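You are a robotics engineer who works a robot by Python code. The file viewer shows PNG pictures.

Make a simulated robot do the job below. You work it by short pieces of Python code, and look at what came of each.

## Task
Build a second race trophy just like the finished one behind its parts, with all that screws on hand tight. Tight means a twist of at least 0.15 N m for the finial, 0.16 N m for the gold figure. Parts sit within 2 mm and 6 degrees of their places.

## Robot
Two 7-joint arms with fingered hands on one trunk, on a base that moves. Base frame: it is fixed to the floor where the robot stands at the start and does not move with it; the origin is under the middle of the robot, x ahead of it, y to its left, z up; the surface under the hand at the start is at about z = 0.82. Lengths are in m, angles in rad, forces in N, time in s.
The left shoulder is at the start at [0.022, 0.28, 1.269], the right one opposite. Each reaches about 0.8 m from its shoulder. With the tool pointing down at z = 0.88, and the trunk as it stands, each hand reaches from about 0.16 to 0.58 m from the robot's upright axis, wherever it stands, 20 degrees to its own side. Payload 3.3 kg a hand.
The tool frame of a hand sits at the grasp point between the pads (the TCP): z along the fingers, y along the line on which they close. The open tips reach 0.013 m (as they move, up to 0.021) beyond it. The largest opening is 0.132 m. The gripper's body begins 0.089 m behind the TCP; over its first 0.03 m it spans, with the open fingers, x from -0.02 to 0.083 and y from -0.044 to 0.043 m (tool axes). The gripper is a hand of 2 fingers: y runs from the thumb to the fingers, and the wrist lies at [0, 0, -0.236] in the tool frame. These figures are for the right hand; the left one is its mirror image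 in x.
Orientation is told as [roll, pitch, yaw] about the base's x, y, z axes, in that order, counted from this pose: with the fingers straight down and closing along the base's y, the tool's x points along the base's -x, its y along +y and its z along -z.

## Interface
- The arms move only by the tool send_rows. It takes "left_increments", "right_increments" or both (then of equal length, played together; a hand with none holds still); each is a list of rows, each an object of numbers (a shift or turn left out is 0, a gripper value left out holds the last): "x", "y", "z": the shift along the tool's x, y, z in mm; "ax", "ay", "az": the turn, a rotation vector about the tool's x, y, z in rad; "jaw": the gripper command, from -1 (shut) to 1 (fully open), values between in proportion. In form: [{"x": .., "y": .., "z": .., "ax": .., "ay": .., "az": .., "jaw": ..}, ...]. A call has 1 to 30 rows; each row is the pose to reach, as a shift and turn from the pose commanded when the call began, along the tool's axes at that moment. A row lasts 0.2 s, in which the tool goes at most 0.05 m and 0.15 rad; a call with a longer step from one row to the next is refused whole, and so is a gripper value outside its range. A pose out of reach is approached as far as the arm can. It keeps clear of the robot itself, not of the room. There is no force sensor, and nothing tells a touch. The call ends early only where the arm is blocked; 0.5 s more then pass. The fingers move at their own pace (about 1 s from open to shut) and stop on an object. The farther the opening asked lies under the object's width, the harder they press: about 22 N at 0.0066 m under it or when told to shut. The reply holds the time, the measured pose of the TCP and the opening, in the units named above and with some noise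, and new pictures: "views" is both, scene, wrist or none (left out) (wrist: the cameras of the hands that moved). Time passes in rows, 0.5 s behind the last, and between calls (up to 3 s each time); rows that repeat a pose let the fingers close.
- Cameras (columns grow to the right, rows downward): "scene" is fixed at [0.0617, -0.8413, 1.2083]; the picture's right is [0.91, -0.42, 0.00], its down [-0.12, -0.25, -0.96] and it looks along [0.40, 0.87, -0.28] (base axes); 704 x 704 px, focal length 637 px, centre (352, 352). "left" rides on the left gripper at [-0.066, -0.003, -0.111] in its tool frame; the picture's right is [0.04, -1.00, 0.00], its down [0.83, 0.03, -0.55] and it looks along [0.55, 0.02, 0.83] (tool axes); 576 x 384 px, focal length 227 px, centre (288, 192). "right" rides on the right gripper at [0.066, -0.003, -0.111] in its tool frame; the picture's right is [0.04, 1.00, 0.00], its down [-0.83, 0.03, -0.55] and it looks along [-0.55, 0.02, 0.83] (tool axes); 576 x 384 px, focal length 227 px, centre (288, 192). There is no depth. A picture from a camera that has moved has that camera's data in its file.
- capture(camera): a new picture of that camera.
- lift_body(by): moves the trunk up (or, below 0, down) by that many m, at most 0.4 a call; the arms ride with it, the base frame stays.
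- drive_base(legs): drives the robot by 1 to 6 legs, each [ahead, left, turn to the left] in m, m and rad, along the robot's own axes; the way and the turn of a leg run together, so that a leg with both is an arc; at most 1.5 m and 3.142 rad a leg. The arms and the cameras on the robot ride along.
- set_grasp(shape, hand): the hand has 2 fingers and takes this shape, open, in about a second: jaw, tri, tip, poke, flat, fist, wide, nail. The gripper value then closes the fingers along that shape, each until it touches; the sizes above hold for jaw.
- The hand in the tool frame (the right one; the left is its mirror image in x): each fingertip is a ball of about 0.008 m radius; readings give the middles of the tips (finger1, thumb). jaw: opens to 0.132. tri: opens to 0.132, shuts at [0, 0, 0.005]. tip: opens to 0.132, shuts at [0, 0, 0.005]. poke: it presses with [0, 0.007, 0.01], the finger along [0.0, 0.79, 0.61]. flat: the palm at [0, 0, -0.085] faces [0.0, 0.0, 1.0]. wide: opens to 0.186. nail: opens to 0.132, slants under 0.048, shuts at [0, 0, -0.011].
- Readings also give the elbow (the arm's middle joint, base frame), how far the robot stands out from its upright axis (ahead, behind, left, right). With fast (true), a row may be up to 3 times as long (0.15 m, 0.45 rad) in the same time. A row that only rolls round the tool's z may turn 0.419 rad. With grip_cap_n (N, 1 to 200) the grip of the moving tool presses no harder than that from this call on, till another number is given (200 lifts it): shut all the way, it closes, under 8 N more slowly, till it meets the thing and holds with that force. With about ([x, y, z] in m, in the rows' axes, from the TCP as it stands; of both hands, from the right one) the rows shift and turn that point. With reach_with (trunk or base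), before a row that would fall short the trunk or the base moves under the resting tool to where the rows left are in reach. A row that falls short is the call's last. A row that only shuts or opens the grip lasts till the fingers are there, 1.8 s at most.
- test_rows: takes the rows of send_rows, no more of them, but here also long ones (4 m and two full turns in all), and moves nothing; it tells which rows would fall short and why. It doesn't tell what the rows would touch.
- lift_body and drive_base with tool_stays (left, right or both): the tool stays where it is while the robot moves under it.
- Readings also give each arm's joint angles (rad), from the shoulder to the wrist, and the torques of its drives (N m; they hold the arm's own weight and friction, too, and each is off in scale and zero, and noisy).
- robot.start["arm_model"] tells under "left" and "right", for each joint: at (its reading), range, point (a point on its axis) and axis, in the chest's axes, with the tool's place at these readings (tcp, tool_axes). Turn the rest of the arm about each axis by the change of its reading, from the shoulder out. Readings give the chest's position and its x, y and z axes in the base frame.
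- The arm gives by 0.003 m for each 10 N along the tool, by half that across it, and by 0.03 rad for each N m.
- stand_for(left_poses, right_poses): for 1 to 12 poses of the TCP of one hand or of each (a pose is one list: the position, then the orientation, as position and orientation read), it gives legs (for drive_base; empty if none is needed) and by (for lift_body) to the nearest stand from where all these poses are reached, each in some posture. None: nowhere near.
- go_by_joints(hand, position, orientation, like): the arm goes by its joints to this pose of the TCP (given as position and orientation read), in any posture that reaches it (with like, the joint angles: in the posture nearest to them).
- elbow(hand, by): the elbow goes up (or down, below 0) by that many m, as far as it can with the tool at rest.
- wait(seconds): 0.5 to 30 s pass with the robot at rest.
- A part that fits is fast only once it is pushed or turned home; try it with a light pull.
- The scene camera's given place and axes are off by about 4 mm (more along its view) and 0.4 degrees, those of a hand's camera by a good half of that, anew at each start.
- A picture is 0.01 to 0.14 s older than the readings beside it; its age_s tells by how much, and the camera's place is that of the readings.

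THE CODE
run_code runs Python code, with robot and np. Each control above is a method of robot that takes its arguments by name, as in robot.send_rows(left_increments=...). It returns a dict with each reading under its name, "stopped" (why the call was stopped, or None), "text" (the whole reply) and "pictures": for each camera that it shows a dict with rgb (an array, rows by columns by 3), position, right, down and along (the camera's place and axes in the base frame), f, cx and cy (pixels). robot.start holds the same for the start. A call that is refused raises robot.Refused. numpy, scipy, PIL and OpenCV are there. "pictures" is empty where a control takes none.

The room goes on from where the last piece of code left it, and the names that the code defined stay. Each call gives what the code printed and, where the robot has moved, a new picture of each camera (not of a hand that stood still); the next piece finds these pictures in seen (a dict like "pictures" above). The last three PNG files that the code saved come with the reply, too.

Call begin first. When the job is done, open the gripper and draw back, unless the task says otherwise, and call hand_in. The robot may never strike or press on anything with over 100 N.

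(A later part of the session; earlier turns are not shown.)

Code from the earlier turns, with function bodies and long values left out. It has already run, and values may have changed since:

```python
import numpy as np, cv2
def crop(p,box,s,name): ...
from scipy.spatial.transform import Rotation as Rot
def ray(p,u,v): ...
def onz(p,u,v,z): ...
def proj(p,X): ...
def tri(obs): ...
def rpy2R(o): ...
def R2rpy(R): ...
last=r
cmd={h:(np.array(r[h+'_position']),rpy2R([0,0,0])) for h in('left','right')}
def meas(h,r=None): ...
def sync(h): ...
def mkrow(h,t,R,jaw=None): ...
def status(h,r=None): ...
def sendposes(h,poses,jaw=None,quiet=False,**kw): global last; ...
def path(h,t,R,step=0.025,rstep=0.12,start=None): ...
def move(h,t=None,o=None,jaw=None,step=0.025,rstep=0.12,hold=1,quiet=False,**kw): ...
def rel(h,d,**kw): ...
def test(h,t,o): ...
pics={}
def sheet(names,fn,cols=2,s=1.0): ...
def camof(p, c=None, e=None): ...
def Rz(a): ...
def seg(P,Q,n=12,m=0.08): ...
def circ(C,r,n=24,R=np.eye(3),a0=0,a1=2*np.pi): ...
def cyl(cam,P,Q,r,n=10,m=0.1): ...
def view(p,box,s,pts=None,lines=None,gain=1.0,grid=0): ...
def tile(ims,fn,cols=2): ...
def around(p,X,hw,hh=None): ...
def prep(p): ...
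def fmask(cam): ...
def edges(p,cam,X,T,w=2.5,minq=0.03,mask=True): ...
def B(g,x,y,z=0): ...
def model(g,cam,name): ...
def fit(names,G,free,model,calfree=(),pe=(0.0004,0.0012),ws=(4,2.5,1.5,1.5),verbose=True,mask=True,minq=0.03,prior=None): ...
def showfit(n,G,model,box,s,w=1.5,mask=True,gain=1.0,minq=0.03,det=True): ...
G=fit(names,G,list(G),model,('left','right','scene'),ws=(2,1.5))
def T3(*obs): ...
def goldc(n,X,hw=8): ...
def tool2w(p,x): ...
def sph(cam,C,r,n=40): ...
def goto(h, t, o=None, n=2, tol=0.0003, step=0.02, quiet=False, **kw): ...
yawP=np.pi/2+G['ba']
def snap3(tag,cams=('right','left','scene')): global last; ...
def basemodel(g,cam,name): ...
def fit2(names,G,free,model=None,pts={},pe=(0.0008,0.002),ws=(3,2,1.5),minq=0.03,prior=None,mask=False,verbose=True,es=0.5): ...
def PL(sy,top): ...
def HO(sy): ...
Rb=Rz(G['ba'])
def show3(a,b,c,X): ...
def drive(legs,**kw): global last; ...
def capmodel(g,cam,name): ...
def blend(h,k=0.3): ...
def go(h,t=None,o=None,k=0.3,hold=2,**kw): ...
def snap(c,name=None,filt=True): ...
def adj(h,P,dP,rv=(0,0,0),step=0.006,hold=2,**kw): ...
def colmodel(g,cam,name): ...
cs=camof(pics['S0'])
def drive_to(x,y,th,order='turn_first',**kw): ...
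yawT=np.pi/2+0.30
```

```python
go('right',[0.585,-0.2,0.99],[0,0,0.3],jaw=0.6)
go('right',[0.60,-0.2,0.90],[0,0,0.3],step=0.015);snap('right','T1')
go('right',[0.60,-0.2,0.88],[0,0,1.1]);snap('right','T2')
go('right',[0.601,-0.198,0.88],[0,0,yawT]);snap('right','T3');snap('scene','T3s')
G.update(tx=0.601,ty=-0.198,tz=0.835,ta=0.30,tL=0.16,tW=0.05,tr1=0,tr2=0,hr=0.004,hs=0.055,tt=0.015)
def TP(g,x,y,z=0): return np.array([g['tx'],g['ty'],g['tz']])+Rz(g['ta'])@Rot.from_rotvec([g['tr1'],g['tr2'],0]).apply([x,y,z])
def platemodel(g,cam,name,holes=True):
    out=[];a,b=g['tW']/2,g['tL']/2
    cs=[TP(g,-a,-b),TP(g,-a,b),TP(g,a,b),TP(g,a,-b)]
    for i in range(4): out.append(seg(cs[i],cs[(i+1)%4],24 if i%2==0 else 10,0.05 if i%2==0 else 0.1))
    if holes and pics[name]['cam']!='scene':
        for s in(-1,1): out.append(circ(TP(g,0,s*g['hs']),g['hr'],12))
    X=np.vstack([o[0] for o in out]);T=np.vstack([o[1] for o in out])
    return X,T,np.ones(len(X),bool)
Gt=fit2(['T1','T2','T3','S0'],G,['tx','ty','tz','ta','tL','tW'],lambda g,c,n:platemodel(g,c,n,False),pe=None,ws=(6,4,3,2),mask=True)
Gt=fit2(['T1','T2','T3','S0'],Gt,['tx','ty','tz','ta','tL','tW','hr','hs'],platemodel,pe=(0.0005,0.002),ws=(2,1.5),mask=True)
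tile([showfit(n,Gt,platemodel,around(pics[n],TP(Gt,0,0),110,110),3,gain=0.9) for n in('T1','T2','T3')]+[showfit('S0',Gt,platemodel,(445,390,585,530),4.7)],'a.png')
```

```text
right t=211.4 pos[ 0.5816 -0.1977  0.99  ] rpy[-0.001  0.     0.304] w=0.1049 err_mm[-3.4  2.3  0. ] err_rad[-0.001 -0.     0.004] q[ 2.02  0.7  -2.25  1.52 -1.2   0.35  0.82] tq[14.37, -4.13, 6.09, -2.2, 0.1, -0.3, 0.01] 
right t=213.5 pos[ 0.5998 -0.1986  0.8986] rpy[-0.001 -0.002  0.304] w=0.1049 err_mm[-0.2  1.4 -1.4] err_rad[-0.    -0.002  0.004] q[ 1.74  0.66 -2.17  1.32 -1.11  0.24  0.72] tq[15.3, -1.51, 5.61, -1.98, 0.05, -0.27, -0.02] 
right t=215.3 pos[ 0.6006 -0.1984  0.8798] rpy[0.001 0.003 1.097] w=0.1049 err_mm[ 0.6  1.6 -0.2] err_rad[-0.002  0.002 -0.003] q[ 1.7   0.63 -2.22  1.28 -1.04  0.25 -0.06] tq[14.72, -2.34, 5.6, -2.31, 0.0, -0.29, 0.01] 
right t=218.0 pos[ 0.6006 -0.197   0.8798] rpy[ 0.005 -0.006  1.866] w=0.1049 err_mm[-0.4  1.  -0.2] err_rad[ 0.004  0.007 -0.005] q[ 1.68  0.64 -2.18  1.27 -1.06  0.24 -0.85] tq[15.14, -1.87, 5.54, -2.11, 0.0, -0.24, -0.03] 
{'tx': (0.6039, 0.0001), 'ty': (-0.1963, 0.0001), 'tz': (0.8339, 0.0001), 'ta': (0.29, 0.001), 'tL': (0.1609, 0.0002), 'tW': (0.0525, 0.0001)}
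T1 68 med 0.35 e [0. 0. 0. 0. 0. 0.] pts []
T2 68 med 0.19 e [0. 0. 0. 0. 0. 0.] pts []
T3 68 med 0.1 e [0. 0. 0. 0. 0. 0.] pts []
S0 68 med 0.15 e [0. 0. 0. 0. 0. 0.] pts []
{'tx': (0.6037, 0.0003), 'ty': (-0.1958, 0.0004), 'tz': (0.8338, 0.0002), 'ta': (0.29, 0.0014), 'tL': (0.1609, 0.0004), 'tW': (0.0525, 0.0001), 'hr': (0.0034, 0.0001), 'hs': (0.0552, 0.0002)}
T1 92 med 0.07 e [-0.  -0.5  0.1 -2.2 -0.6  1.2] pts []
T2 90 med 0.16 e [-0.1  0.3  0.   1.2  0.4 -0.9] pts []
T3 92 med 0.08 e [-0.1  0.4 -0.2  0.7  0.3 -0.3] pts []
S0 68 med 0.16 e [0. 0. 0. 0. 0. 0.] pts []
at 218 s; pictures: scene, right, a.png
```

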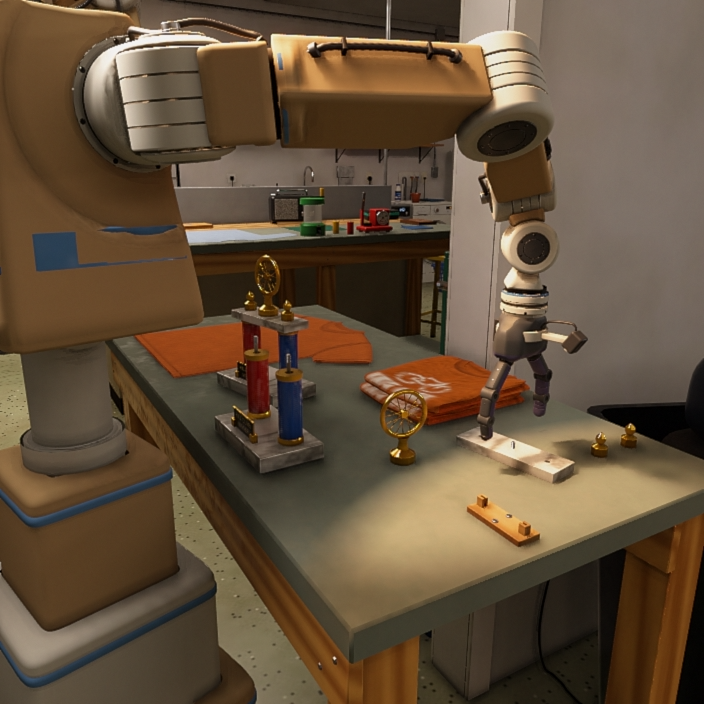

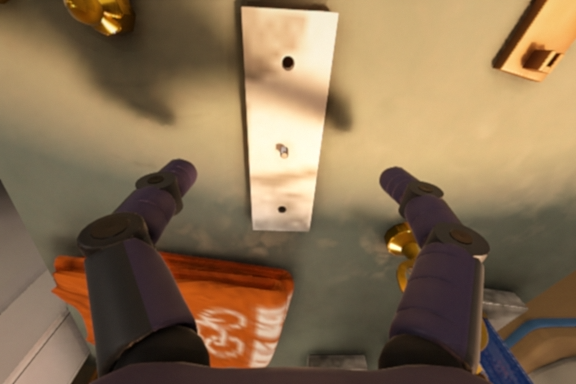

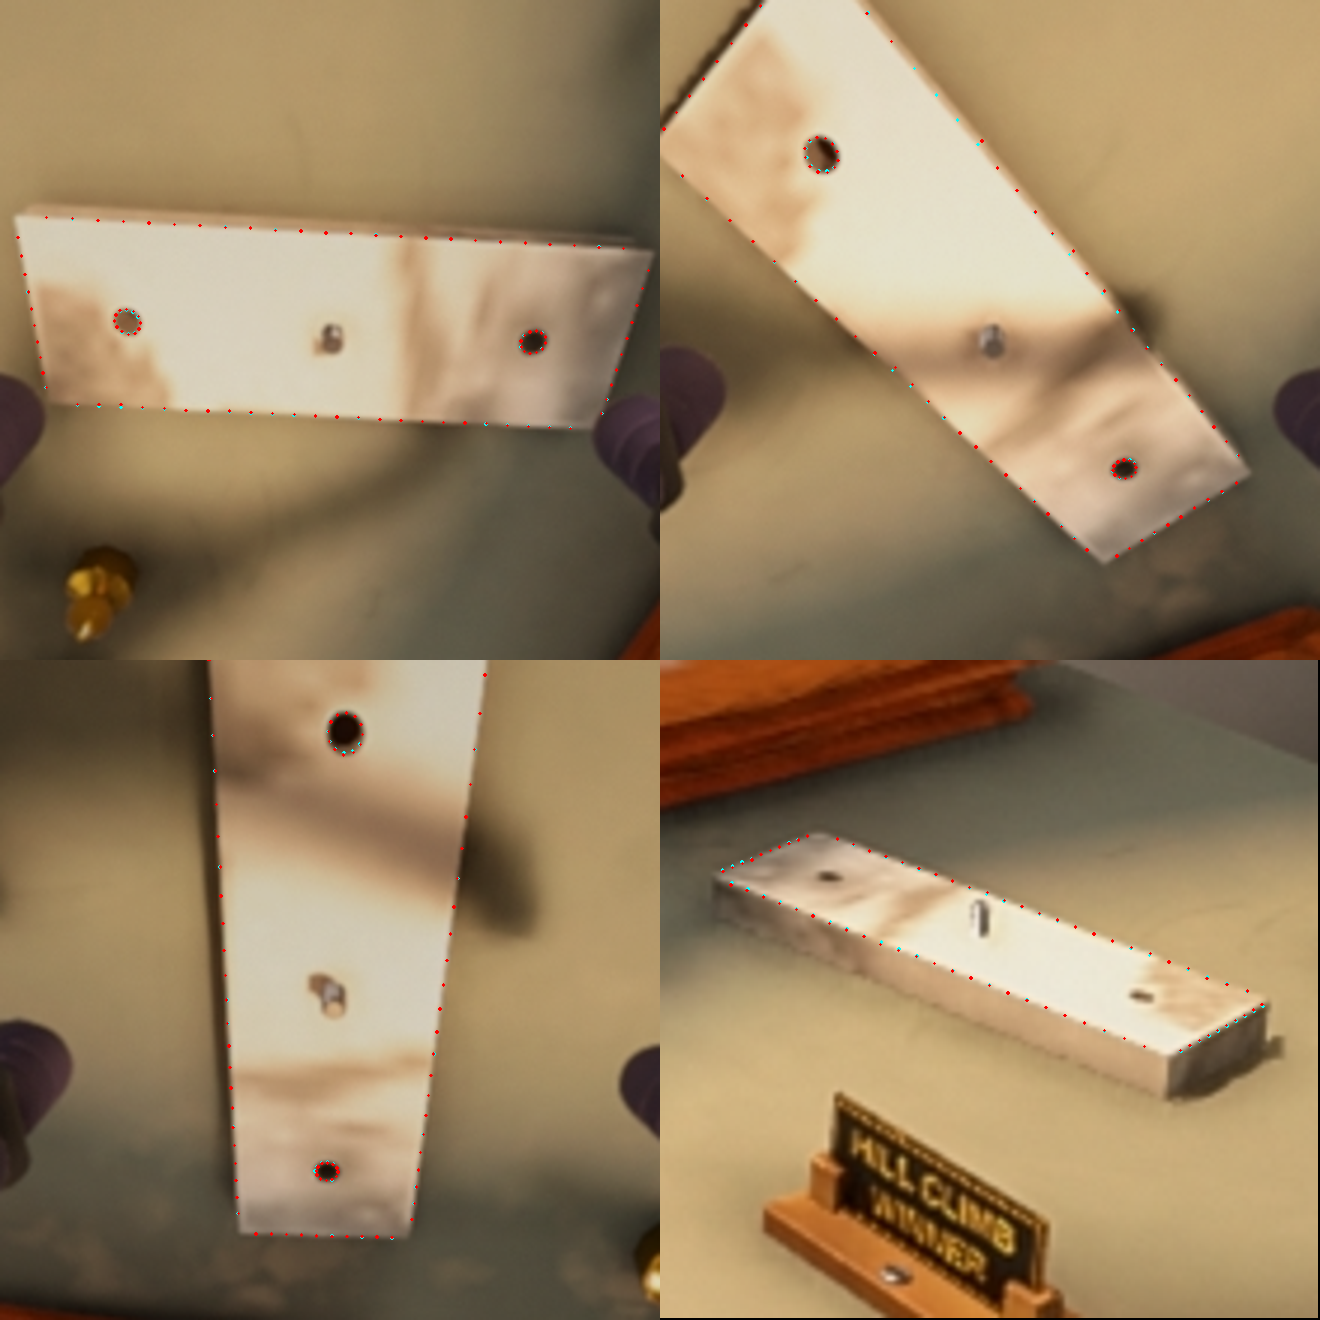

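```python
yawT=np.pi/2+Gt['ta']
go('right',[Gt['tx'],Gt['ty'],0.865],[0,0,yawT],jaw=0.03,hold=5,step=0.01)
go('right',[Gt['tx'],Gt['ty'],0.85],[0,0,yawT],step=0.005)
go('right',[Gt['tx'],Gt['ty'],0.84],[0,0,yawT],step=0.004)
snap('right','T4')
Gt2=fit2(['T4'],Gt,['tx','ty','tz','ta'],platemodel,pe=None,ws=(3,2,1.5))
t,R=cmd['right'];print(R.T@(TP(Gt2,0,0)-t), Gt2['ta']+np.pi/2-R2rpy(R)[2])
tile([showfit('T4',Gt2,platemodel,(160,0,420,290),3,mask=False),view(snap('scene'),(440,380,600,500),5)],'a.png')
```

```text
right t=219.6 pos[ 0.603  -0.1954  0.8651] rpy[ 0.003 -0.002  1.861] w=0.0688 err_mm[-0.7  0.4  0.1] err_rad[0.001 0.003 0.   ] q[ 1.65  0.62 -2.19  1.23 -1.03  0.23 -0.85] tq[15.34, -1.06, 5.26, -2.11, 0.02, -0.24, -0.03] 
right t=220.9 pos[ 0.6042 -0.198   0.8498] rpy[ 0.003 -0.001  1.861] w=0.0686 err_mm[ 0.5 -2.2 -0.2] err_rad[0.    0.003 0.   ] q[ 1.61  0.6  -2.19  1.19 -1.    0.23 -0.86] tq[15.36, -0.44, 5.08, -1.94, 0.05, -0.32, -0.02] 
right t=222.0 pos[ 0.6034 -0.1951  0.8392] rpy[ 0.003 -0.002  1.861] w=0.0686 err_mm[-0.3  0.7 -0.8] err_rad[0.001 0.003 0.   ] q[ 1.58  0.59 -2.19  1.16 -0.98  0.23 -0.87] tq[15.26, -0.27, 5.01, -1.94, 0.05, -0.32, -0.02] 
{'tx': (0.6027, 0.0001), 'ty': (-0.1961, 0.0001), 'tz': (0.8331, 0.0002), 'ta': (0.2905, 0.0011)}
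T4 82 med 0.11 e [0. 0. 0. 0. 0. 0.] pts []
[0.0002 0.001  0.0067] 0.0003973567917772147
at 222 s; pictures: scene, right, a.png
```

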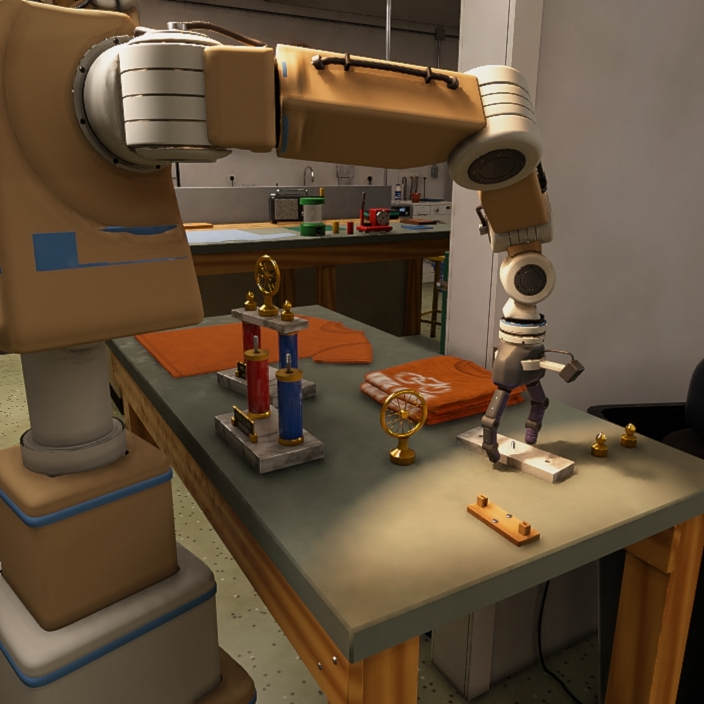

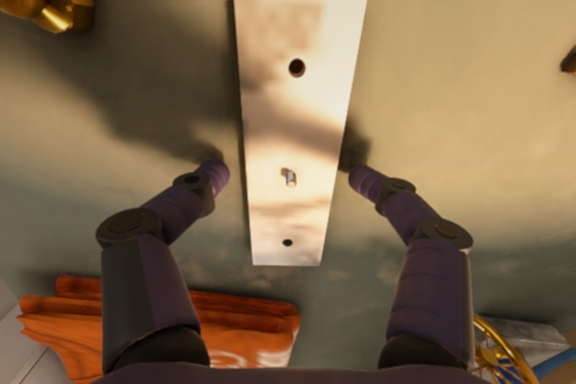

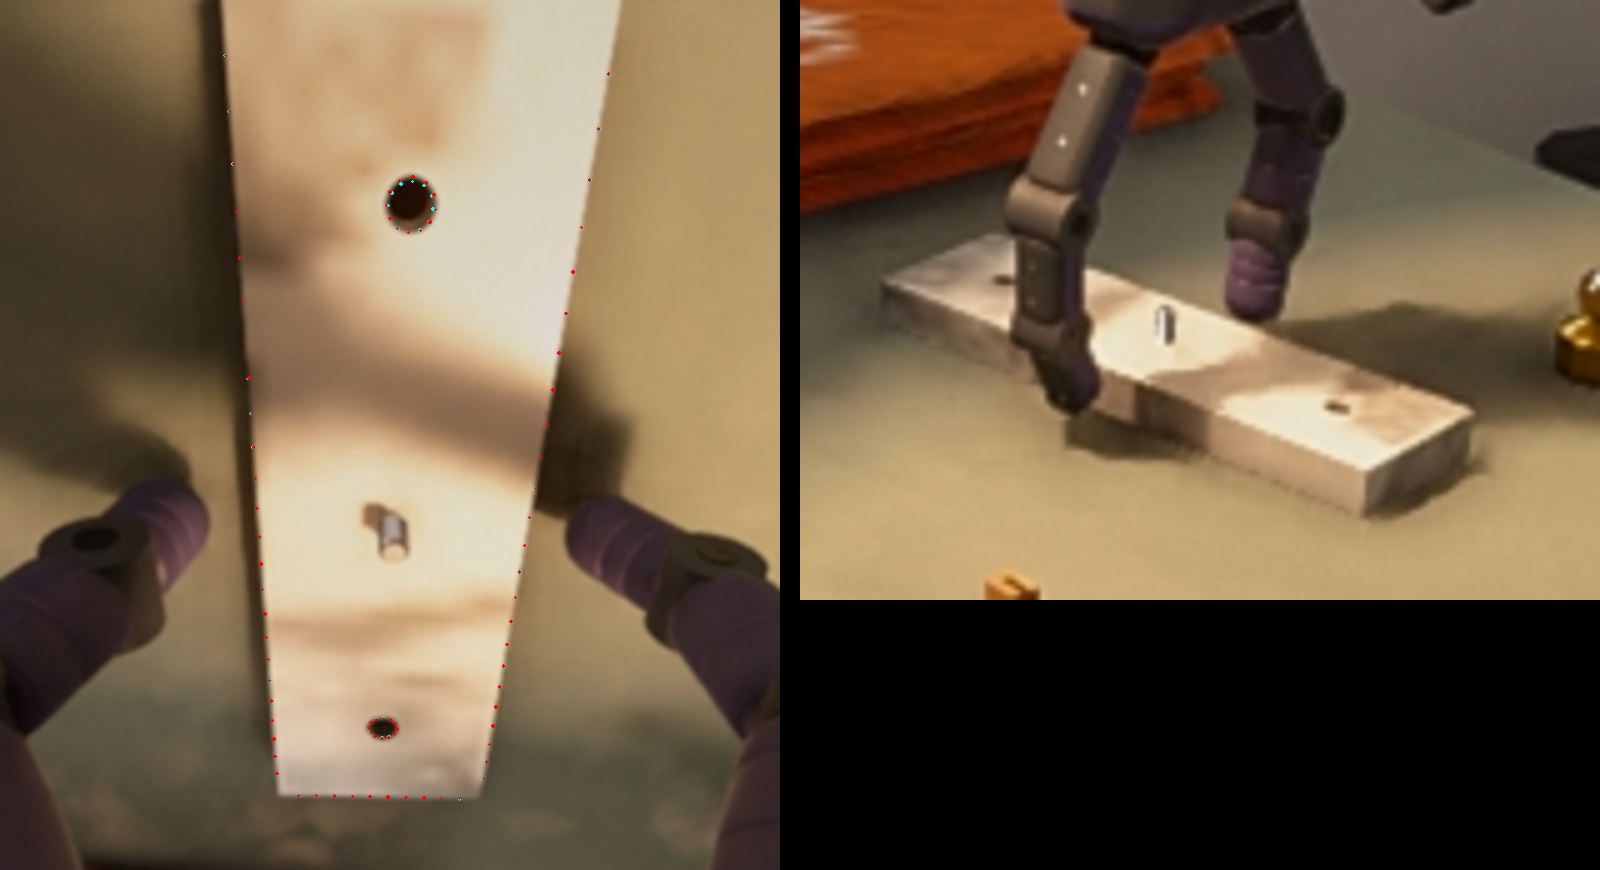

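```python
def close_slow(h,j0,j1=-1,n=8,cap=200,hold=3):
    global last
    js=list(np.linspace(j0,j1,n+1)[1:])+[-1]*hold
    rows=[dict(jaw=float(j)) for j in js]
    last=robot.send_rows(**{h+'_increments':rows},grip_cap_n=cap); status(h); print(last[h+'_fingertips'])
t,R=cmd['right']
move('right',t+R@np.array([0.0002,0.001,0.0064]),step=0.002,hold=2)
close_slow('right',0.03,-0.35,6)
snap('right','T5')
rel('right',[0,0,0.02],step=0.004,hold=2)
snap('right','T6')
for n in('T5','T6'):
    t,R=pics[n]['tool']
    Gt3=fit2([n],dict(Gt2,tz=t[2]-0.0005),['tx','ty','tz','ta','tr1','tr2'],platemodel,pe=None,ws=(4,3,2,1.5))
    print(R.T@(TP(Gt3,0,0)-t), Gt3['ta']+np.pi/2-R2rpy(R)[2])
tile([showfit('T6',Gt3,platemodel,(160,0,420,290),3,mask=False),view(snap('scene'),(440,380,600,500),5)],'a.png')
```

```text
right t=223.3 pos[ 0.6033 -0.1959  0.8344] rpy[ 0.003 -0.002  1.859] w=0.0687 err_mm[0.6 0.2 1. ] err_rad[ 0.001  0.002 -0.002] q[ 1.56  0.58 -2.19  1.14 -0.97  0.23 -0.87] tq[14.41, -1.11, 4.06, -2.4, -0.16, -0.32, -0.08] 
right t=226.1 pos[ 0.6034 -0.1962  0.834 ] rpy[ 0.004 -0.001  1.861] w=0.0465 err_mm[ 0.7 -0.1  0.6] err_rad[-0.001  0.003  0.   ] q[ 1.56  0.58 -2.19  1.14 -0.97  0.23 -0.87] tq[15.12, -0.71, 4.67, -2.0, 0.06, -0.33, -0.03] 
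[[-0.0005, 0.0295, 0.0053], [-0.0006, -0.0321, 0.0041]]
right t=227.9 pos[ 0.6038 -0.1962  0.8528] rpy[ 0.003 -0.002  1.859] w=0.0468 err_mm[ 1.1 -0.1 -0.6] err_rad[ 0.001  0.002 -0.002] q[ 1.61  0.61 -2.18  1.2  -1.01  0.23 -0.86] tq[16.51, -1.59, 5.63, -2.43, -0.08, -0.18, -0.05] 
{'tx': (0.6024, 0.0001), 'ty': (-0.1953, 0.0001), 'tz': (0.8327, 0.0002), 'ta': (0.2909, 0.001), 'tr1': (0.0022, 0.0024), 'tr2': (-0.0115, 0.0115)}
T5 81 med 0.08 e [0. 0. 0. 0. 0. 0.] pts []
[-0.0008  0.0001  0.0006] 0.0007691168863463993
{'tx': (0.6023, 0.0001), 'ty': (-0.1952, 0.0001), 'tz': (0.8525, 0.0002), 'ta': (0.291, 0.001), 'tr1': (-0.0007, 0.0024), 'tr2': (-0.0108, 0.0114)}
T6 81 med 0.08 e [0. 0. 0. 0. 0. 0.] pts []
[-0.0009  0.0001  0.0009] 0.0008835733451877381
at 228 s; pictures: scene, right, a.png
```

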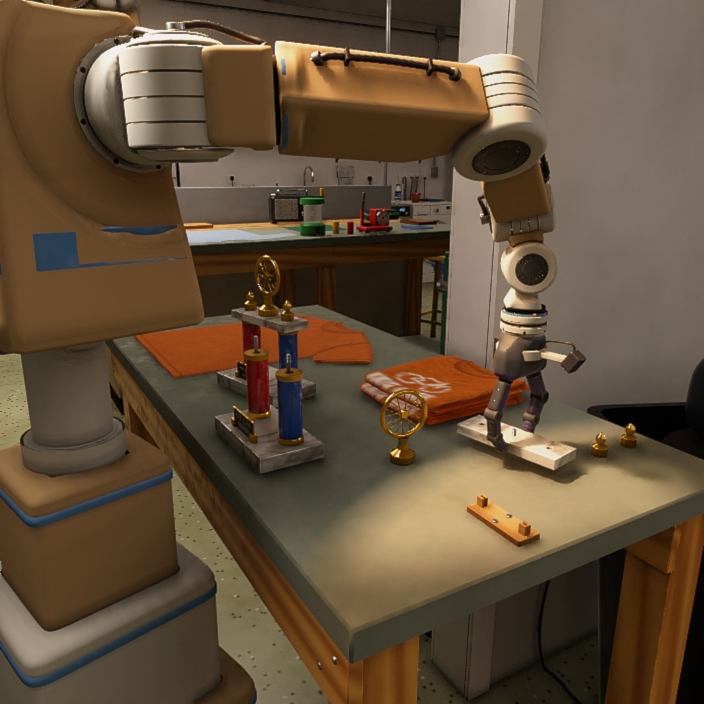

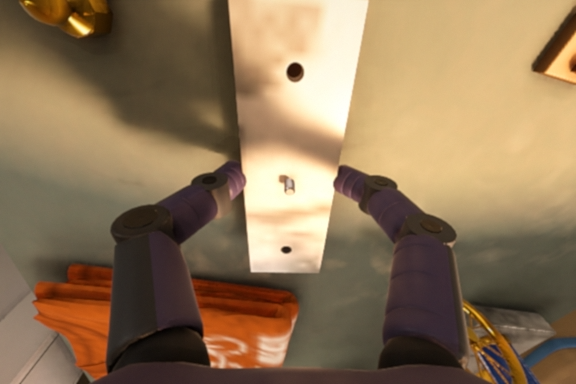

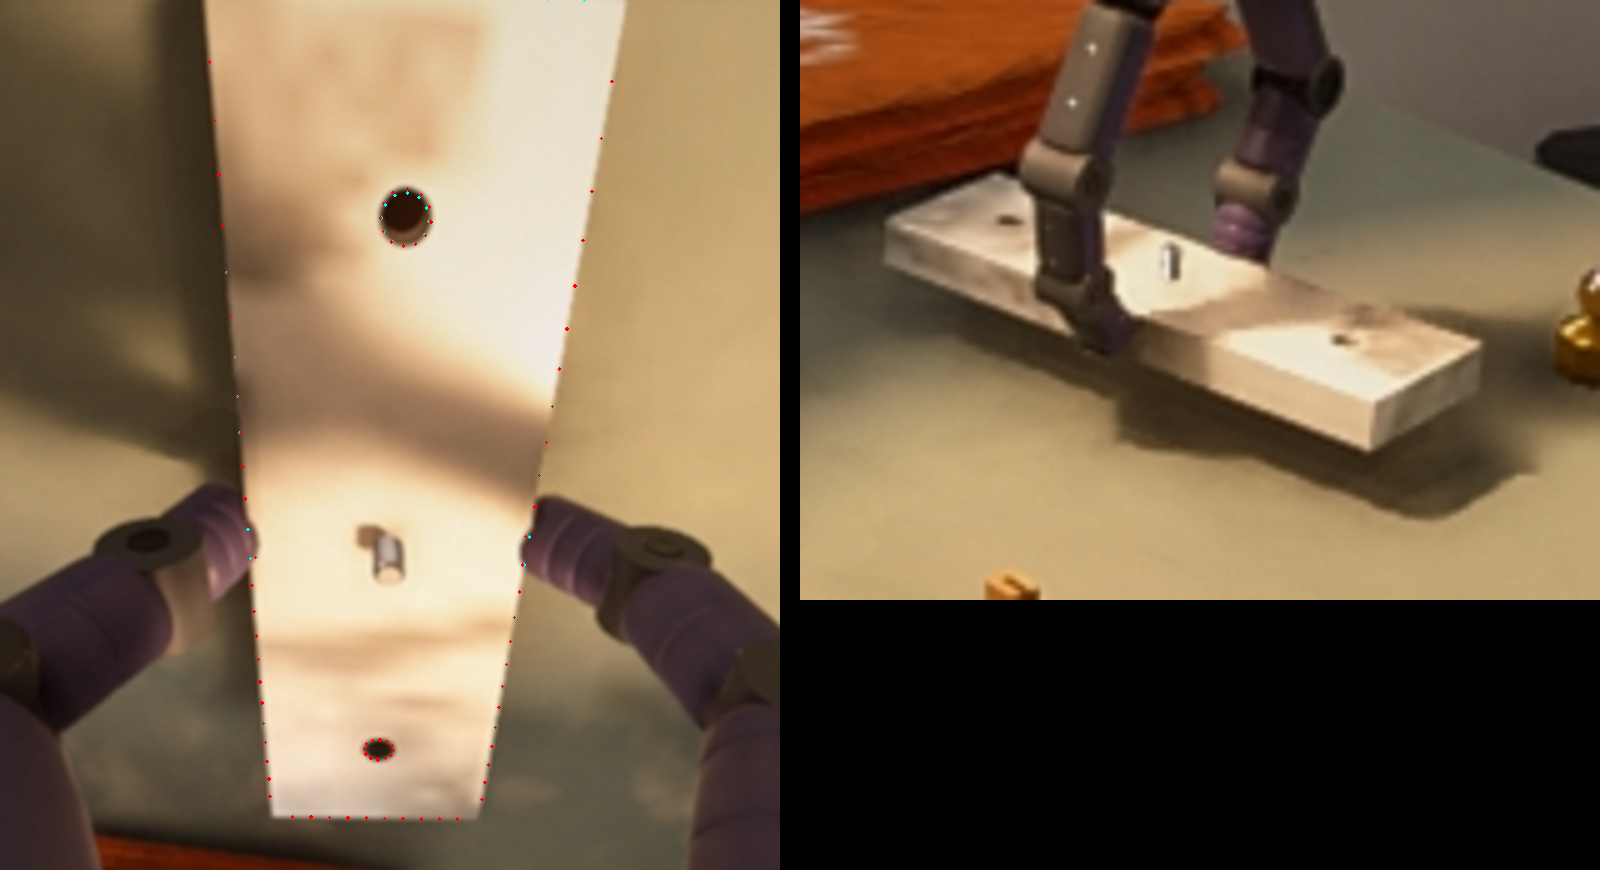

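```python
G.update({k:Gt[k] for k in('tL','tW','hr','hs')})
mid=B(G,G['rx'],0)
go('right',[0.58,-0.19,1.02],[0,0,yawT],step=0.02)
go('right',[0.36,-0.05,1.02],[0,0,yawP],step=0.02)
go('right',[mid[0],mid[1]-0.0008,1.01],[0,0,yawP],step=0.01)
go('right',[mid[0],mid[1]-0.0008,0.992],[0,0,yawP],step=0.005)
print(test('left',[0.225,0.16,0.985],[0,0,2.15]))
```

```text
right t=230.3 pos[ 0.5822 -0.1912  1.0215] rpy[-0.002 -0.001  1.86 ] w=0.0468 err_mm[ 2.2 -1.2  1.5] err_rad[ 0.002 -0.002 -0.001] q[ 2.05  0.7  -2.14  1.51 -1.33  0.36 -0.75] tq[14.87, -4.83, 6.95, -2.68, -0.06, -0.2, -0.05] 
right t=234.2 pos[ 0.3592 -0.0502  1.0201] rpy[-0.002 -0.002  1.688] w=0.0468 err_mm[-0.8 -0.2  0.1] err_rad[ 0.002 -0.002 -0.002] q[ 2.08  0.34 -1.87  2.31 -1.16  0.26  0.61] tq[11.93, 0.37, 6.18, -2.27, -0.04, -0.21, -0.02] 
right t=236.6 pos[ 0.313  -0.0111  1.0095] rpy[-0.002 -0.002  1.69 ] w=0.0463 err_mm[-2.3  0.1 -0.5] err_rad[ 0.002 -0.002  0.   ] q[ 2.05  0.13 -1.82  2.29 -1.13  0.22  0.81] tq[11.31, 1.92, 6.02, -2.25, -0.09, -0.24, -0.08] 
right t=237.9 pos[ 0.3137 -0.0103  0.9905] rpy[-0.002 -0.002  1.69 ] w=0.0463 err_mm[-1.6  0.9 -1.5] err_rad[ 0.002 -0.002  0.   ] q[ 2.    0.11 -1.86  2.28 -1.13  0.16  0.8 ] tq[12.45, 1.88, 6.42, -1.76, -0.04, -0.27, 0.0] 
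every row is in reach
left fingertips at the last pose, as now bent (base frame): [[0.189, 0.137, 0.979], [0.257, 0.182, 0.979]]
at 238 s; pictures: scene, right
```

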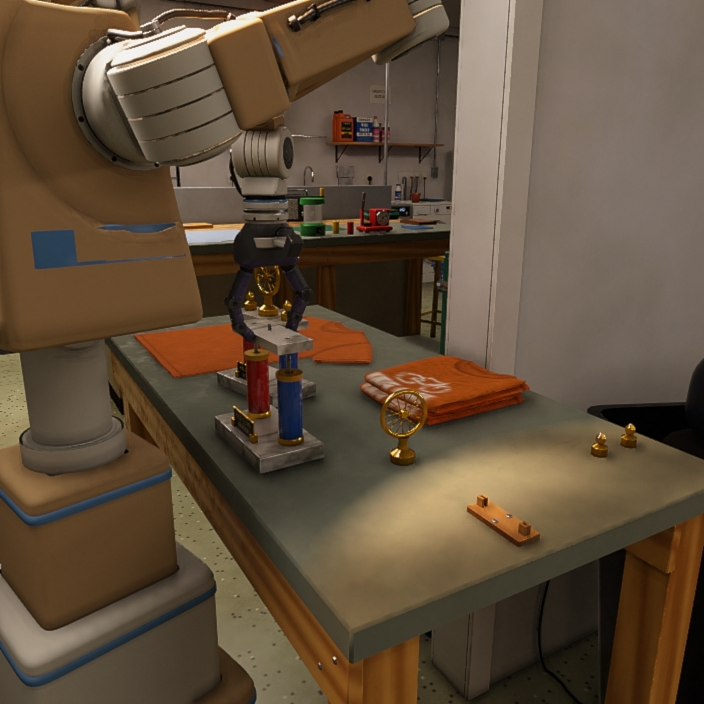

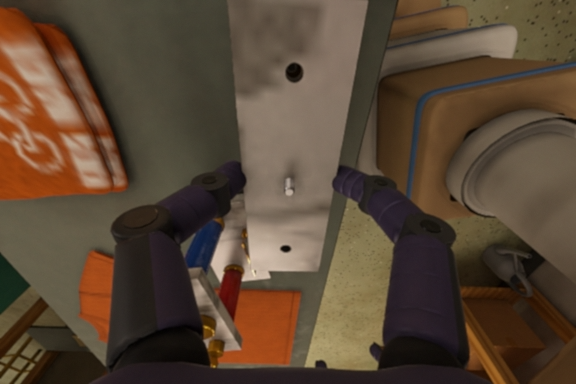

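```python
go('left',[0.21,0.2,0.98],[0,0,2.25],k=0.5)
go('left',[0.225,0.16,0.985],[0,0,2.15],k=0.5)
a,b,c=snap3('U1')
X=mid+[0,0,0.11]
tile([view(a,(274,52,314,92),12,gain=2.2,grid=5),view(b,around(b,X,85,85),4,gain=1.4,grid=20),view(c,(230,305,325,400),7,gain=1.4,grid=10)],'a.png',3)
```

```text
left t=239.0 pos[0.2067 0.1987 0.9795] rpy[ 0.006 -0.011  2.252] w=0.0655 err_mm[-3.3 -1.3 -0.5] err_rad[0.005 0.012 0.002] q[ 2.34 -0.07 -2.26  2.41 -0.57  0.1   1.  ] tq[8.34, 2.55, 1.99, -1.41, 0.13, -0.07, 0.0] 
left t=240.0 pos[0.2241 0.1597 0.9845] rpy[ 0.002 -0.007  2.152] w=0.0655 err_mm[-0.9 -0.3 -0.5] err_rad[0.005 0.006 0.002] q[ 2.34 -0.16 -2.16  2.3  -0.58  0.18  0.97] tq[8.52, 3.43, 2.74, -1.2, 0.14, -0.09, 0.05]
at 240 s; pictures: scene, left
```

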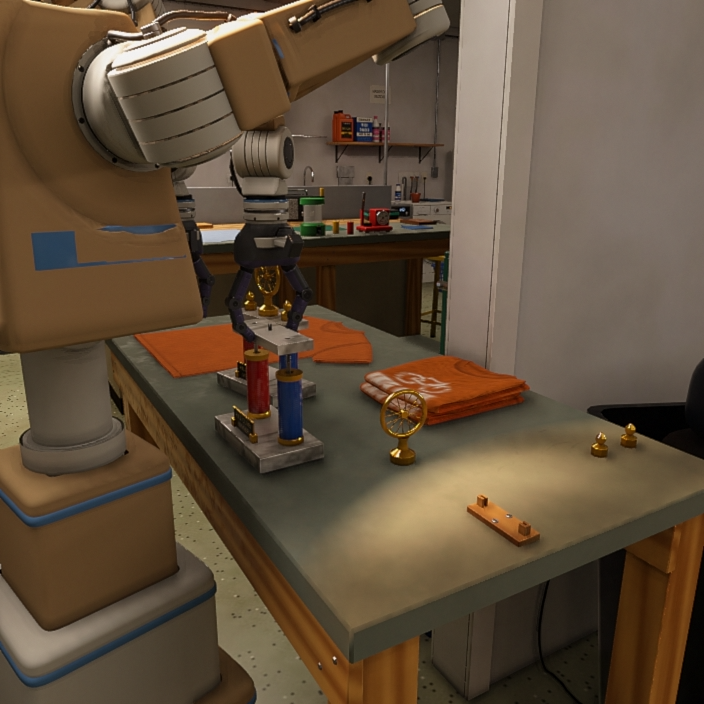

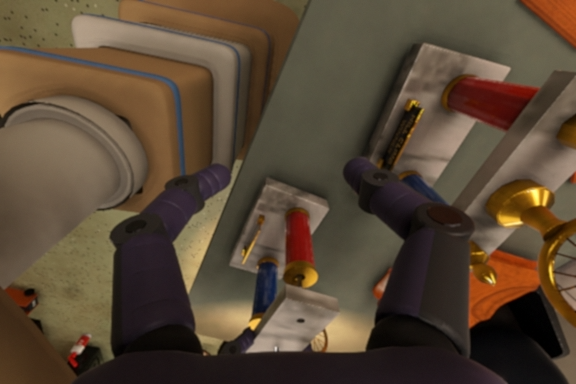

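View /workdir/runs/start0/a.png

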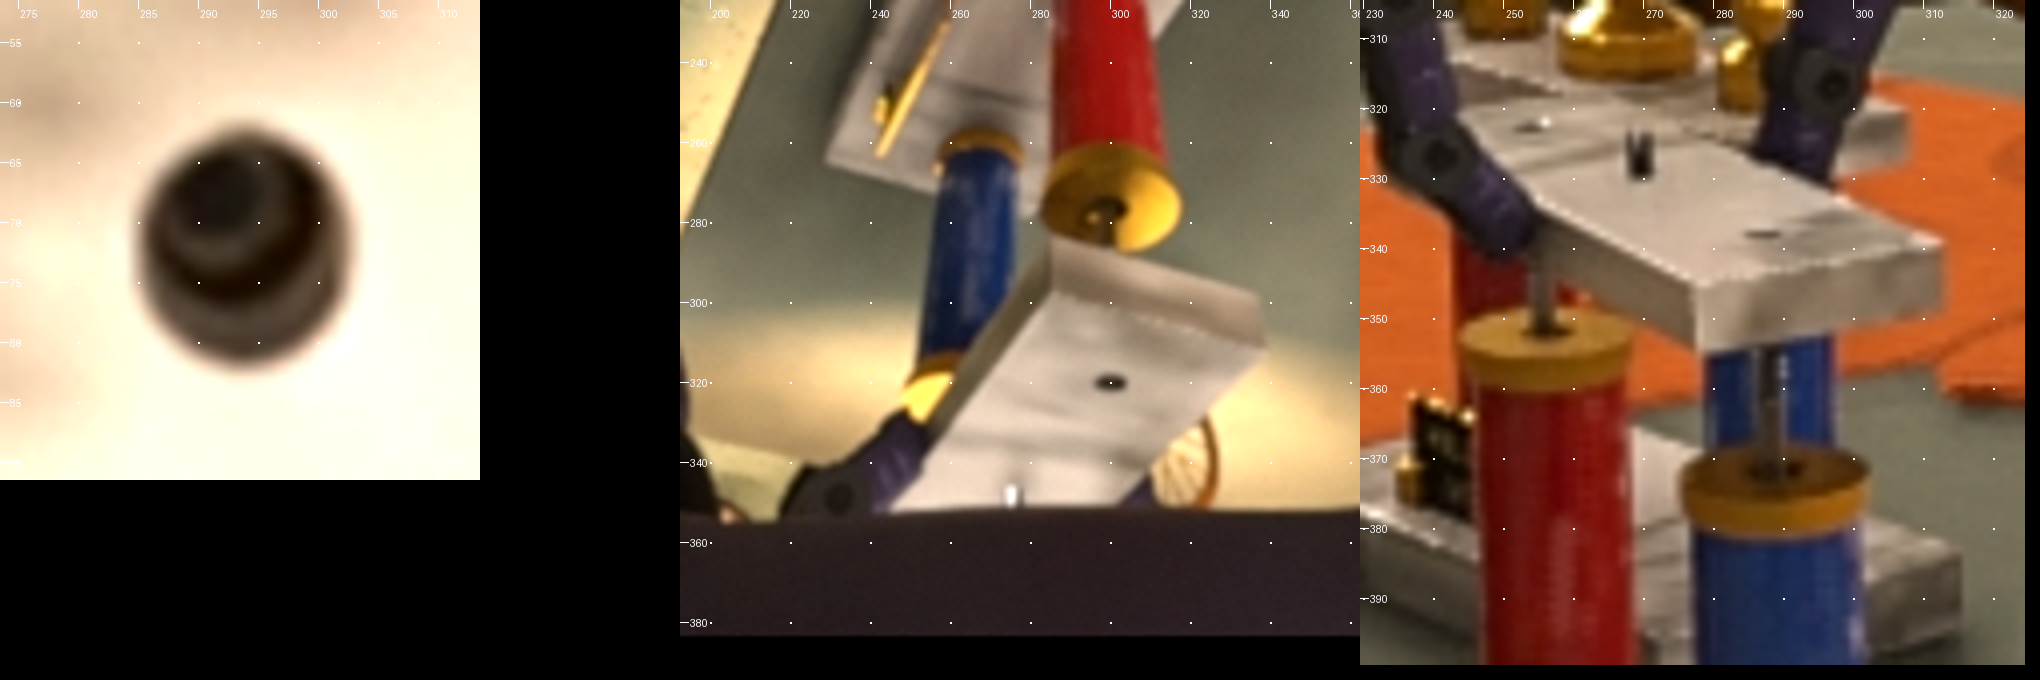

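```python
G['rz']=0.125
def asm_model(g,cam,name):
    c=pics[name]['cam']
    X,T,k=platemodel(g,cam,name)
    if c=='right': return X,T,k&(abs(proj(cam,X)[:,1]-180)>22)
    a,b=g['tW']/2,g['tL']/2
    if c=='left':
        Xb,Tb,kb=basemodel(g,cam,name); kb[64:]=False
        ex=[cyl(cam,B(g,g['rx'],g['rs'],0.103),B(g,g['rx'],g['rs'],0.112),g['rr'],4),seg(TP(g,-a,b,-g['tt']),TP(g,a,b,-g['tt']),12),seg(TP(g,-a,b,-g['tt']),TP(g,-a,0,-g['tt']),12)]
        X=np.vstack([X,Xb]+[e[0] for e in ex]);T=np.vstack([T,Tb]+[e[1] for e in ex]);k=np.r_[k,kb,np.ones(32,bool)]
        return X,T,k&(proj(cam,X)[:,1]<346)
    ex=[seg(TP(g,-a,-b,-g['tt']),TP(g,a,-b,-g['tt']),12),seg(TP(g,-a,-b,-g['tt']),TP(g,-a,-0.02,-g['tt']),10),seg(TP(g,a,-b,-g['tt']),TP(g,a,-b,0),4,0.2)]
    X=np.vstack([X]+[e[0] for e in ex]);T=np.vstack([T]+[e[1] for e in ex]);k=np.r_[k,np.ones(26,bool)]
    k[10:34]=False;k[34:46]=False
    return X,T,k
def HL(s): return lambda g:TP(g,0,s*g['hs'])
def RT(s): return lambda g:B(g,g['rx'],s*g['rs'],g['rz'])
pts={'U1r':[(RT(-1),291.5,67.8)],'U1l':[(HL(1),300,320)],'U1s':[(HL(-1),287.2,338),(HL(1),254,322.6)]}
g0=dict(G,tx=mid[0],ty=mid[1],tz=0.991,ta=G['ba'],tt=0.014)
g0=fit2(['U1r','U1l','U1s'],g0,['tx','ty','tz'],None,pts,pe=(0.0008,0.002),verbose=False)
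Gu=fit2(['U1r','U1l','U1s'],g0,['tx','ty','tz','ta','tr1','tr2','tt'],asm_model,pts,pe=(0.001,0.003),ws=(3,2,1.5,1.5))
def holeerr(g):
    for s in(-1,1): print(s,'hole-rod mm (base axes)',np.round(Rz(-g['ba'])@(TP(g,0,s*g['hs'],-g['tt'])-RT(s)(g))*1000,2))
holeerr(Gu)
tile([showfit('U1l',Gu,asm_model,(210,170,350,360),4,mask=False,gain=1.3),showfit('U1s',Gu,asm_model,(230,305,325,400),7,mask=False,gain=1.3)],'b.png')
```

```text
{'tx': (0.3143, 0.0002), 'ty': (-0.0103, 0.0002), 'tz': (0.9895, 0.0002), 'ta': (0.121, 0.0023), 'tr1': (-0.0142, 0.0023), 'tr2': (-0.0111, 0.005), 'tt': (0.0133, 0.0002)}
U1r 71 med 0.13 e [-0.3 -0.4 -0.3 -1.2  0.   2.1] pts [-0.1  0.1]
U1l 119 med 0.25 e [ 0.1 -0.  -0.3 -0.1  1.9 -0.8] pts [0.4 0.1]
U1s 57 med 0.14 e [0. 0. 0. 0. 0. 0.] pts [-0.2  0.3  0.1 -0.1]
-1 hole-rod mm (base axes) [-0.68 -0.03  9.59]
1 hole-rod mm (base axes) [-0.9   0.1   8.03]
at 240 s; pictures: b.png
```

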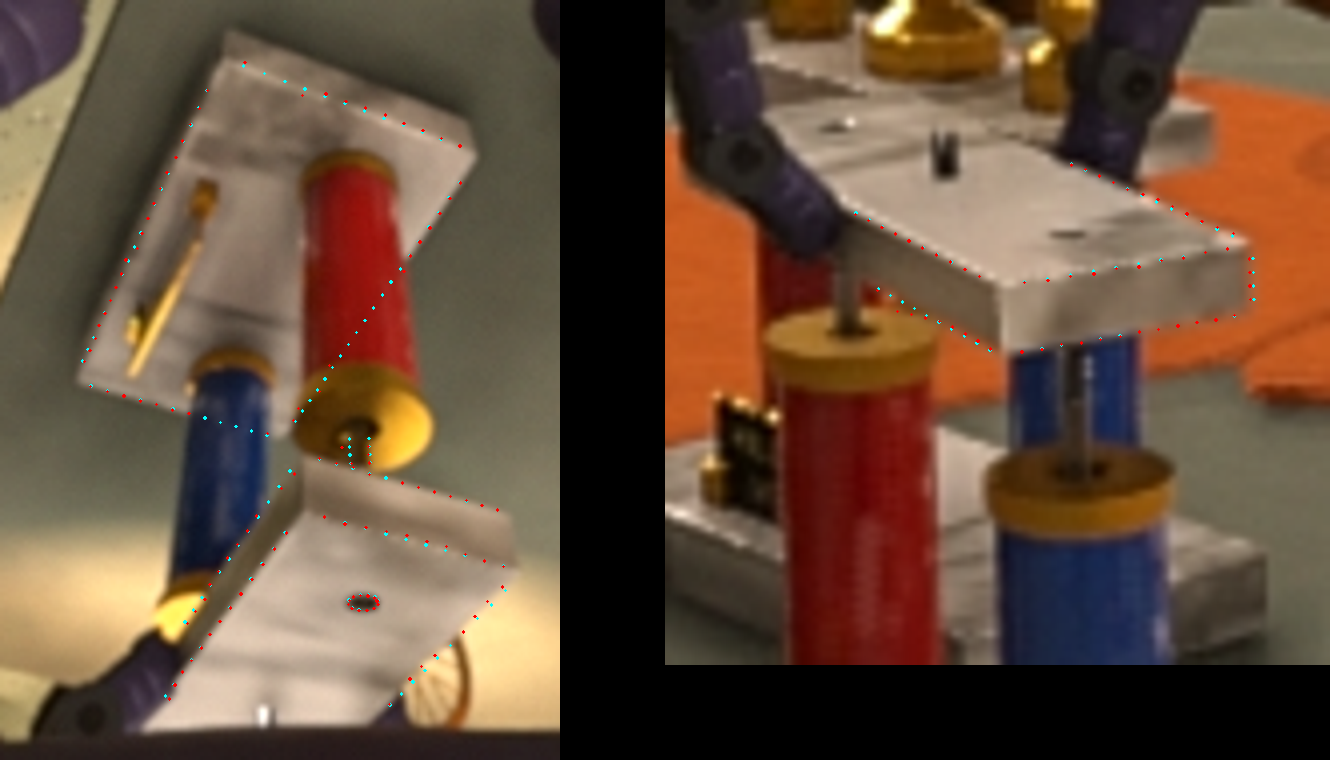

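```python
adj('right',TP(Gu,0,0,-0.014),Rb@np.array([0.0008,0,-0.006]),Rb@np.array([0.013,0.005,-0.002]),step=0.002)
a,b,c=snap3('U2')
tile([view(a,(274,52,314,92),10,gain=2.2,grid=5),view(b,(240,260,350,350),5,gain=1.4,grid=10),view(c,(230,305,325,400),6,gain=1.4,grid=10)],'b.png',3)
```

```text
right t=241.7 pos[ 0.3156 -0.0115  0.9861] rpy[ 0.002 -0.011  1.686] w=0.0463 err_mm[-0.1 -0.5  0.6] err_rad[-0.002 -0.003 -0.002] q[ 1.98  0.13 -1.87  2.28 -1.12  0.14  0.79] tq[12.19, 0.63, 6.51, -1.98, -0.04, -0.22, -0.02]
at 242 s; pictures: scene, right, b.png
```

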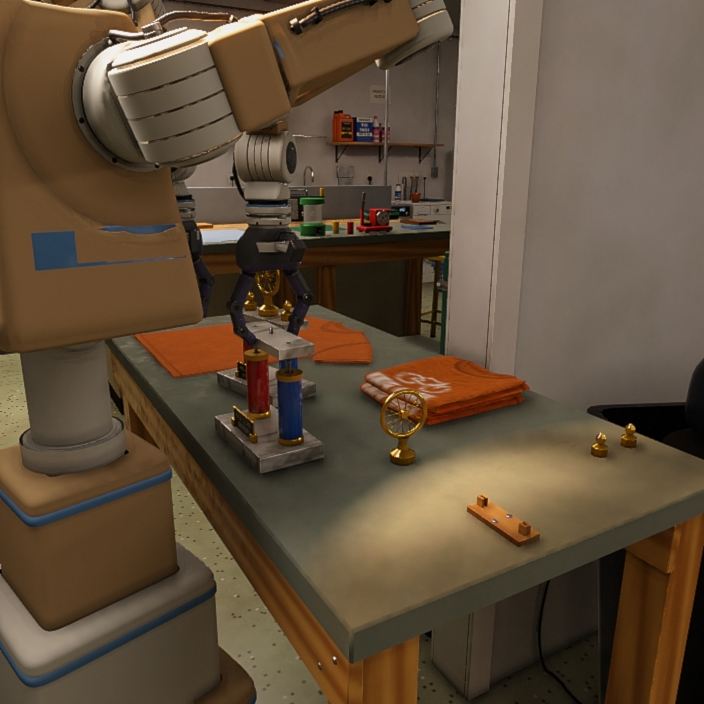

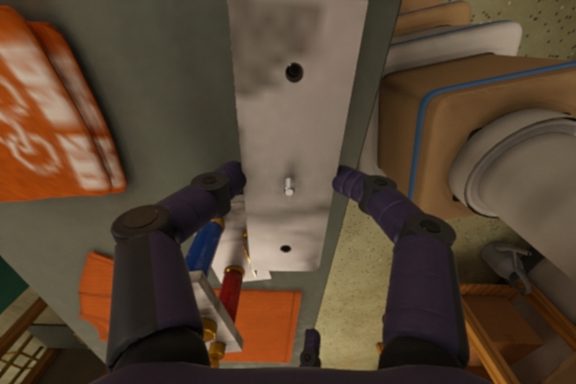

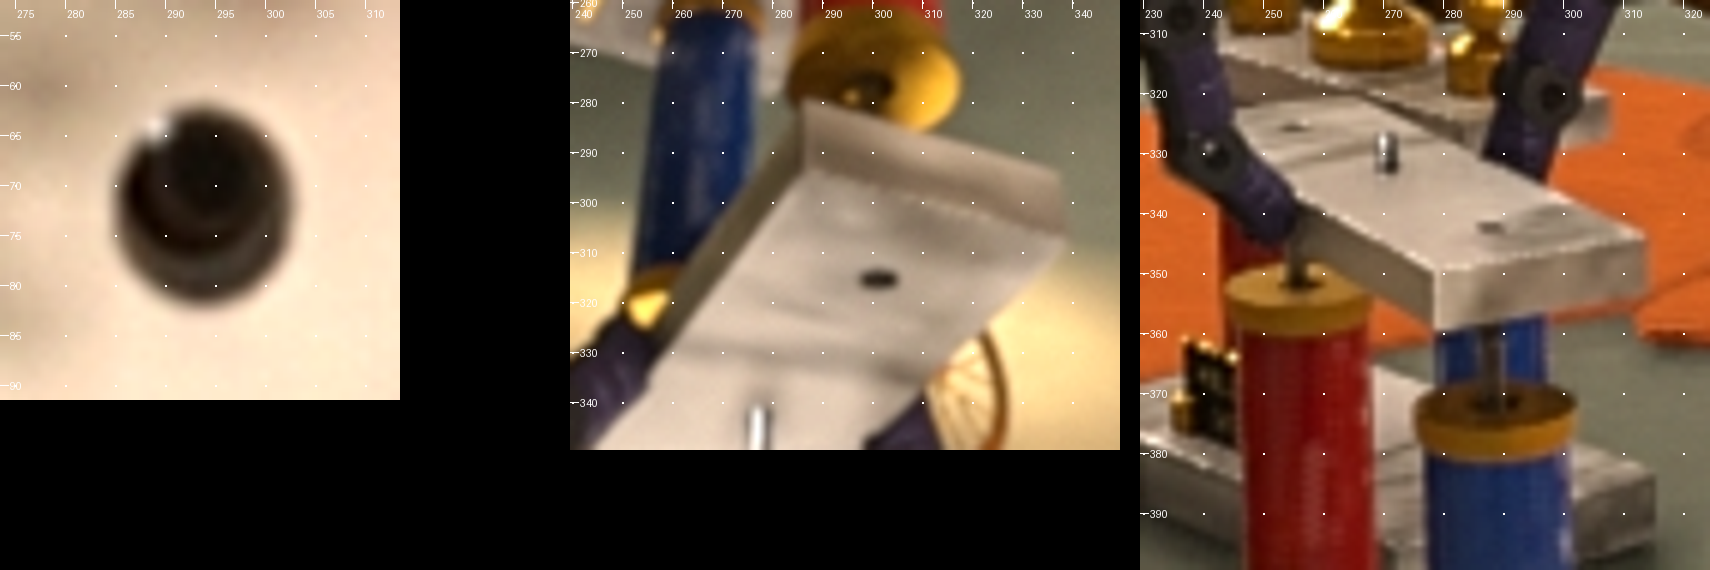

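```python
pts={'U2r':[(RT(-1),294.3,69.0)],'U2l':[(HL(1),301.3,315.4)],'U2s':[(HL(-1),288,342.4),(HL(1),255.2,325.6)]}
g0=dict(Gu,tx=mid[0],ty=mid[1],tz=0.9835,ta=G['ba'],tr1=0,tr2=0)
Gu=fit2(['U2r','U2l','U2s'],g0,['tx','ty','tz','ta','tr1','tr2'],asm_model,pts,pe=(0.001,0.003),ws=(3,2,1.5,1.5))
holeerr(Gu)
e=np.mean([TP(Gu,0,s*G['hs'],-0.0135)-RT(s)(Gu) for s in(-1,1)],0)
assert np.linalg.norm(e[:2])<0.001
rel('right',[-e[0],-e[1],-0.002],step=0.001,hold=1)
rel('right',[0,0,-0.003],step=0.001,hold=1)
rel('right',[0,0,-0.003],step=0.001,hold=1)
a,b,c=snap3('U3')
tile([view(a,(220,40,370,290),2.4,gain=1.6,grid=20),view(a,(274,52,314,92),10,gain=2.2,grid=5),view(b,(240,260,350,350),5,gain=1.4,grid=10),view(c,(230,305,325,400),6,gain=1.4,grid=10)],'b.png',2)
```

```text
{'tx': (0.3157, 0.0002), 'ty': (-0.0103, 0.0002), 'tz': (0.9842, 0.0002), 'ta': (0.1201, 0.0023), 'tr1': (-0.0012, 0.0023), 'tr2': (-0.0049, 0.0051)}
U2r 69 med 0.16 e [ 0.2 -0.4  0.2 -0.3 -0.4  2.8] pts [-0.2  0.1]
U2l 118 med 0.24 e [ 0.3 -0.5 -0.5 -0.1  2.2 -0.2] pts [ 0.2 -0.1]
U2s 56 med 0.17 e [0. 0. 0. 0. 0. 0.] pts [ 0.1  0.2 -0.  -0.2]
-1 hole-rod mm (base axes) [ 0.6  -0.08  3.53]
1 hole-rod mm (base axes) [0.48 0.05 3.4 ]
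right t=243.1 pos[ 0.315  -0.0118  0.9834] rpy[ 0.002 -0.011  1.686] w=0.0465 err_mm[-0.2 -0.7 -0.1] err_rad[-0.002 -0.003 -0.002] q[ 1.98  0.12 -1.87  2.28 -1.12  0.13  0.79] tq[12.4, 1.09, 6.43, -1.73, 0.02, -0.23, 0.0] 
right t=244.3 pos[ 0.3166 -0.0121  0.9791] rpy[ 0.    -0.011  1.686] w=0.0465 err_mm[ 1.4 -1.  -1.4] err_rad[-0.002 -0.005 -0.002] q[ 1.96  0.12 -1.88  2.28 -1.12  0.12  0.79] tq[11.9, 0.51, 6.3, -1.94, 0.06, -0.28, -0.05] 
right t=245.4 pos[ 0.3151 -0.0122  0.9769] rpy[ 0.002 -0.011  1.686] w=0.0465 err_mm[-0.1 -1.1 -0.6] err_rad[-0.002 -0.003 -0.002] q[ 1.96  0.12 -1.88  2.28 -1.12  0.11  0.79] tq[11.89, 0.87, 6.17, -1.68, -0.14, -0.15, -0.01]
at 246 s; pictures: scene, right, b.png
```

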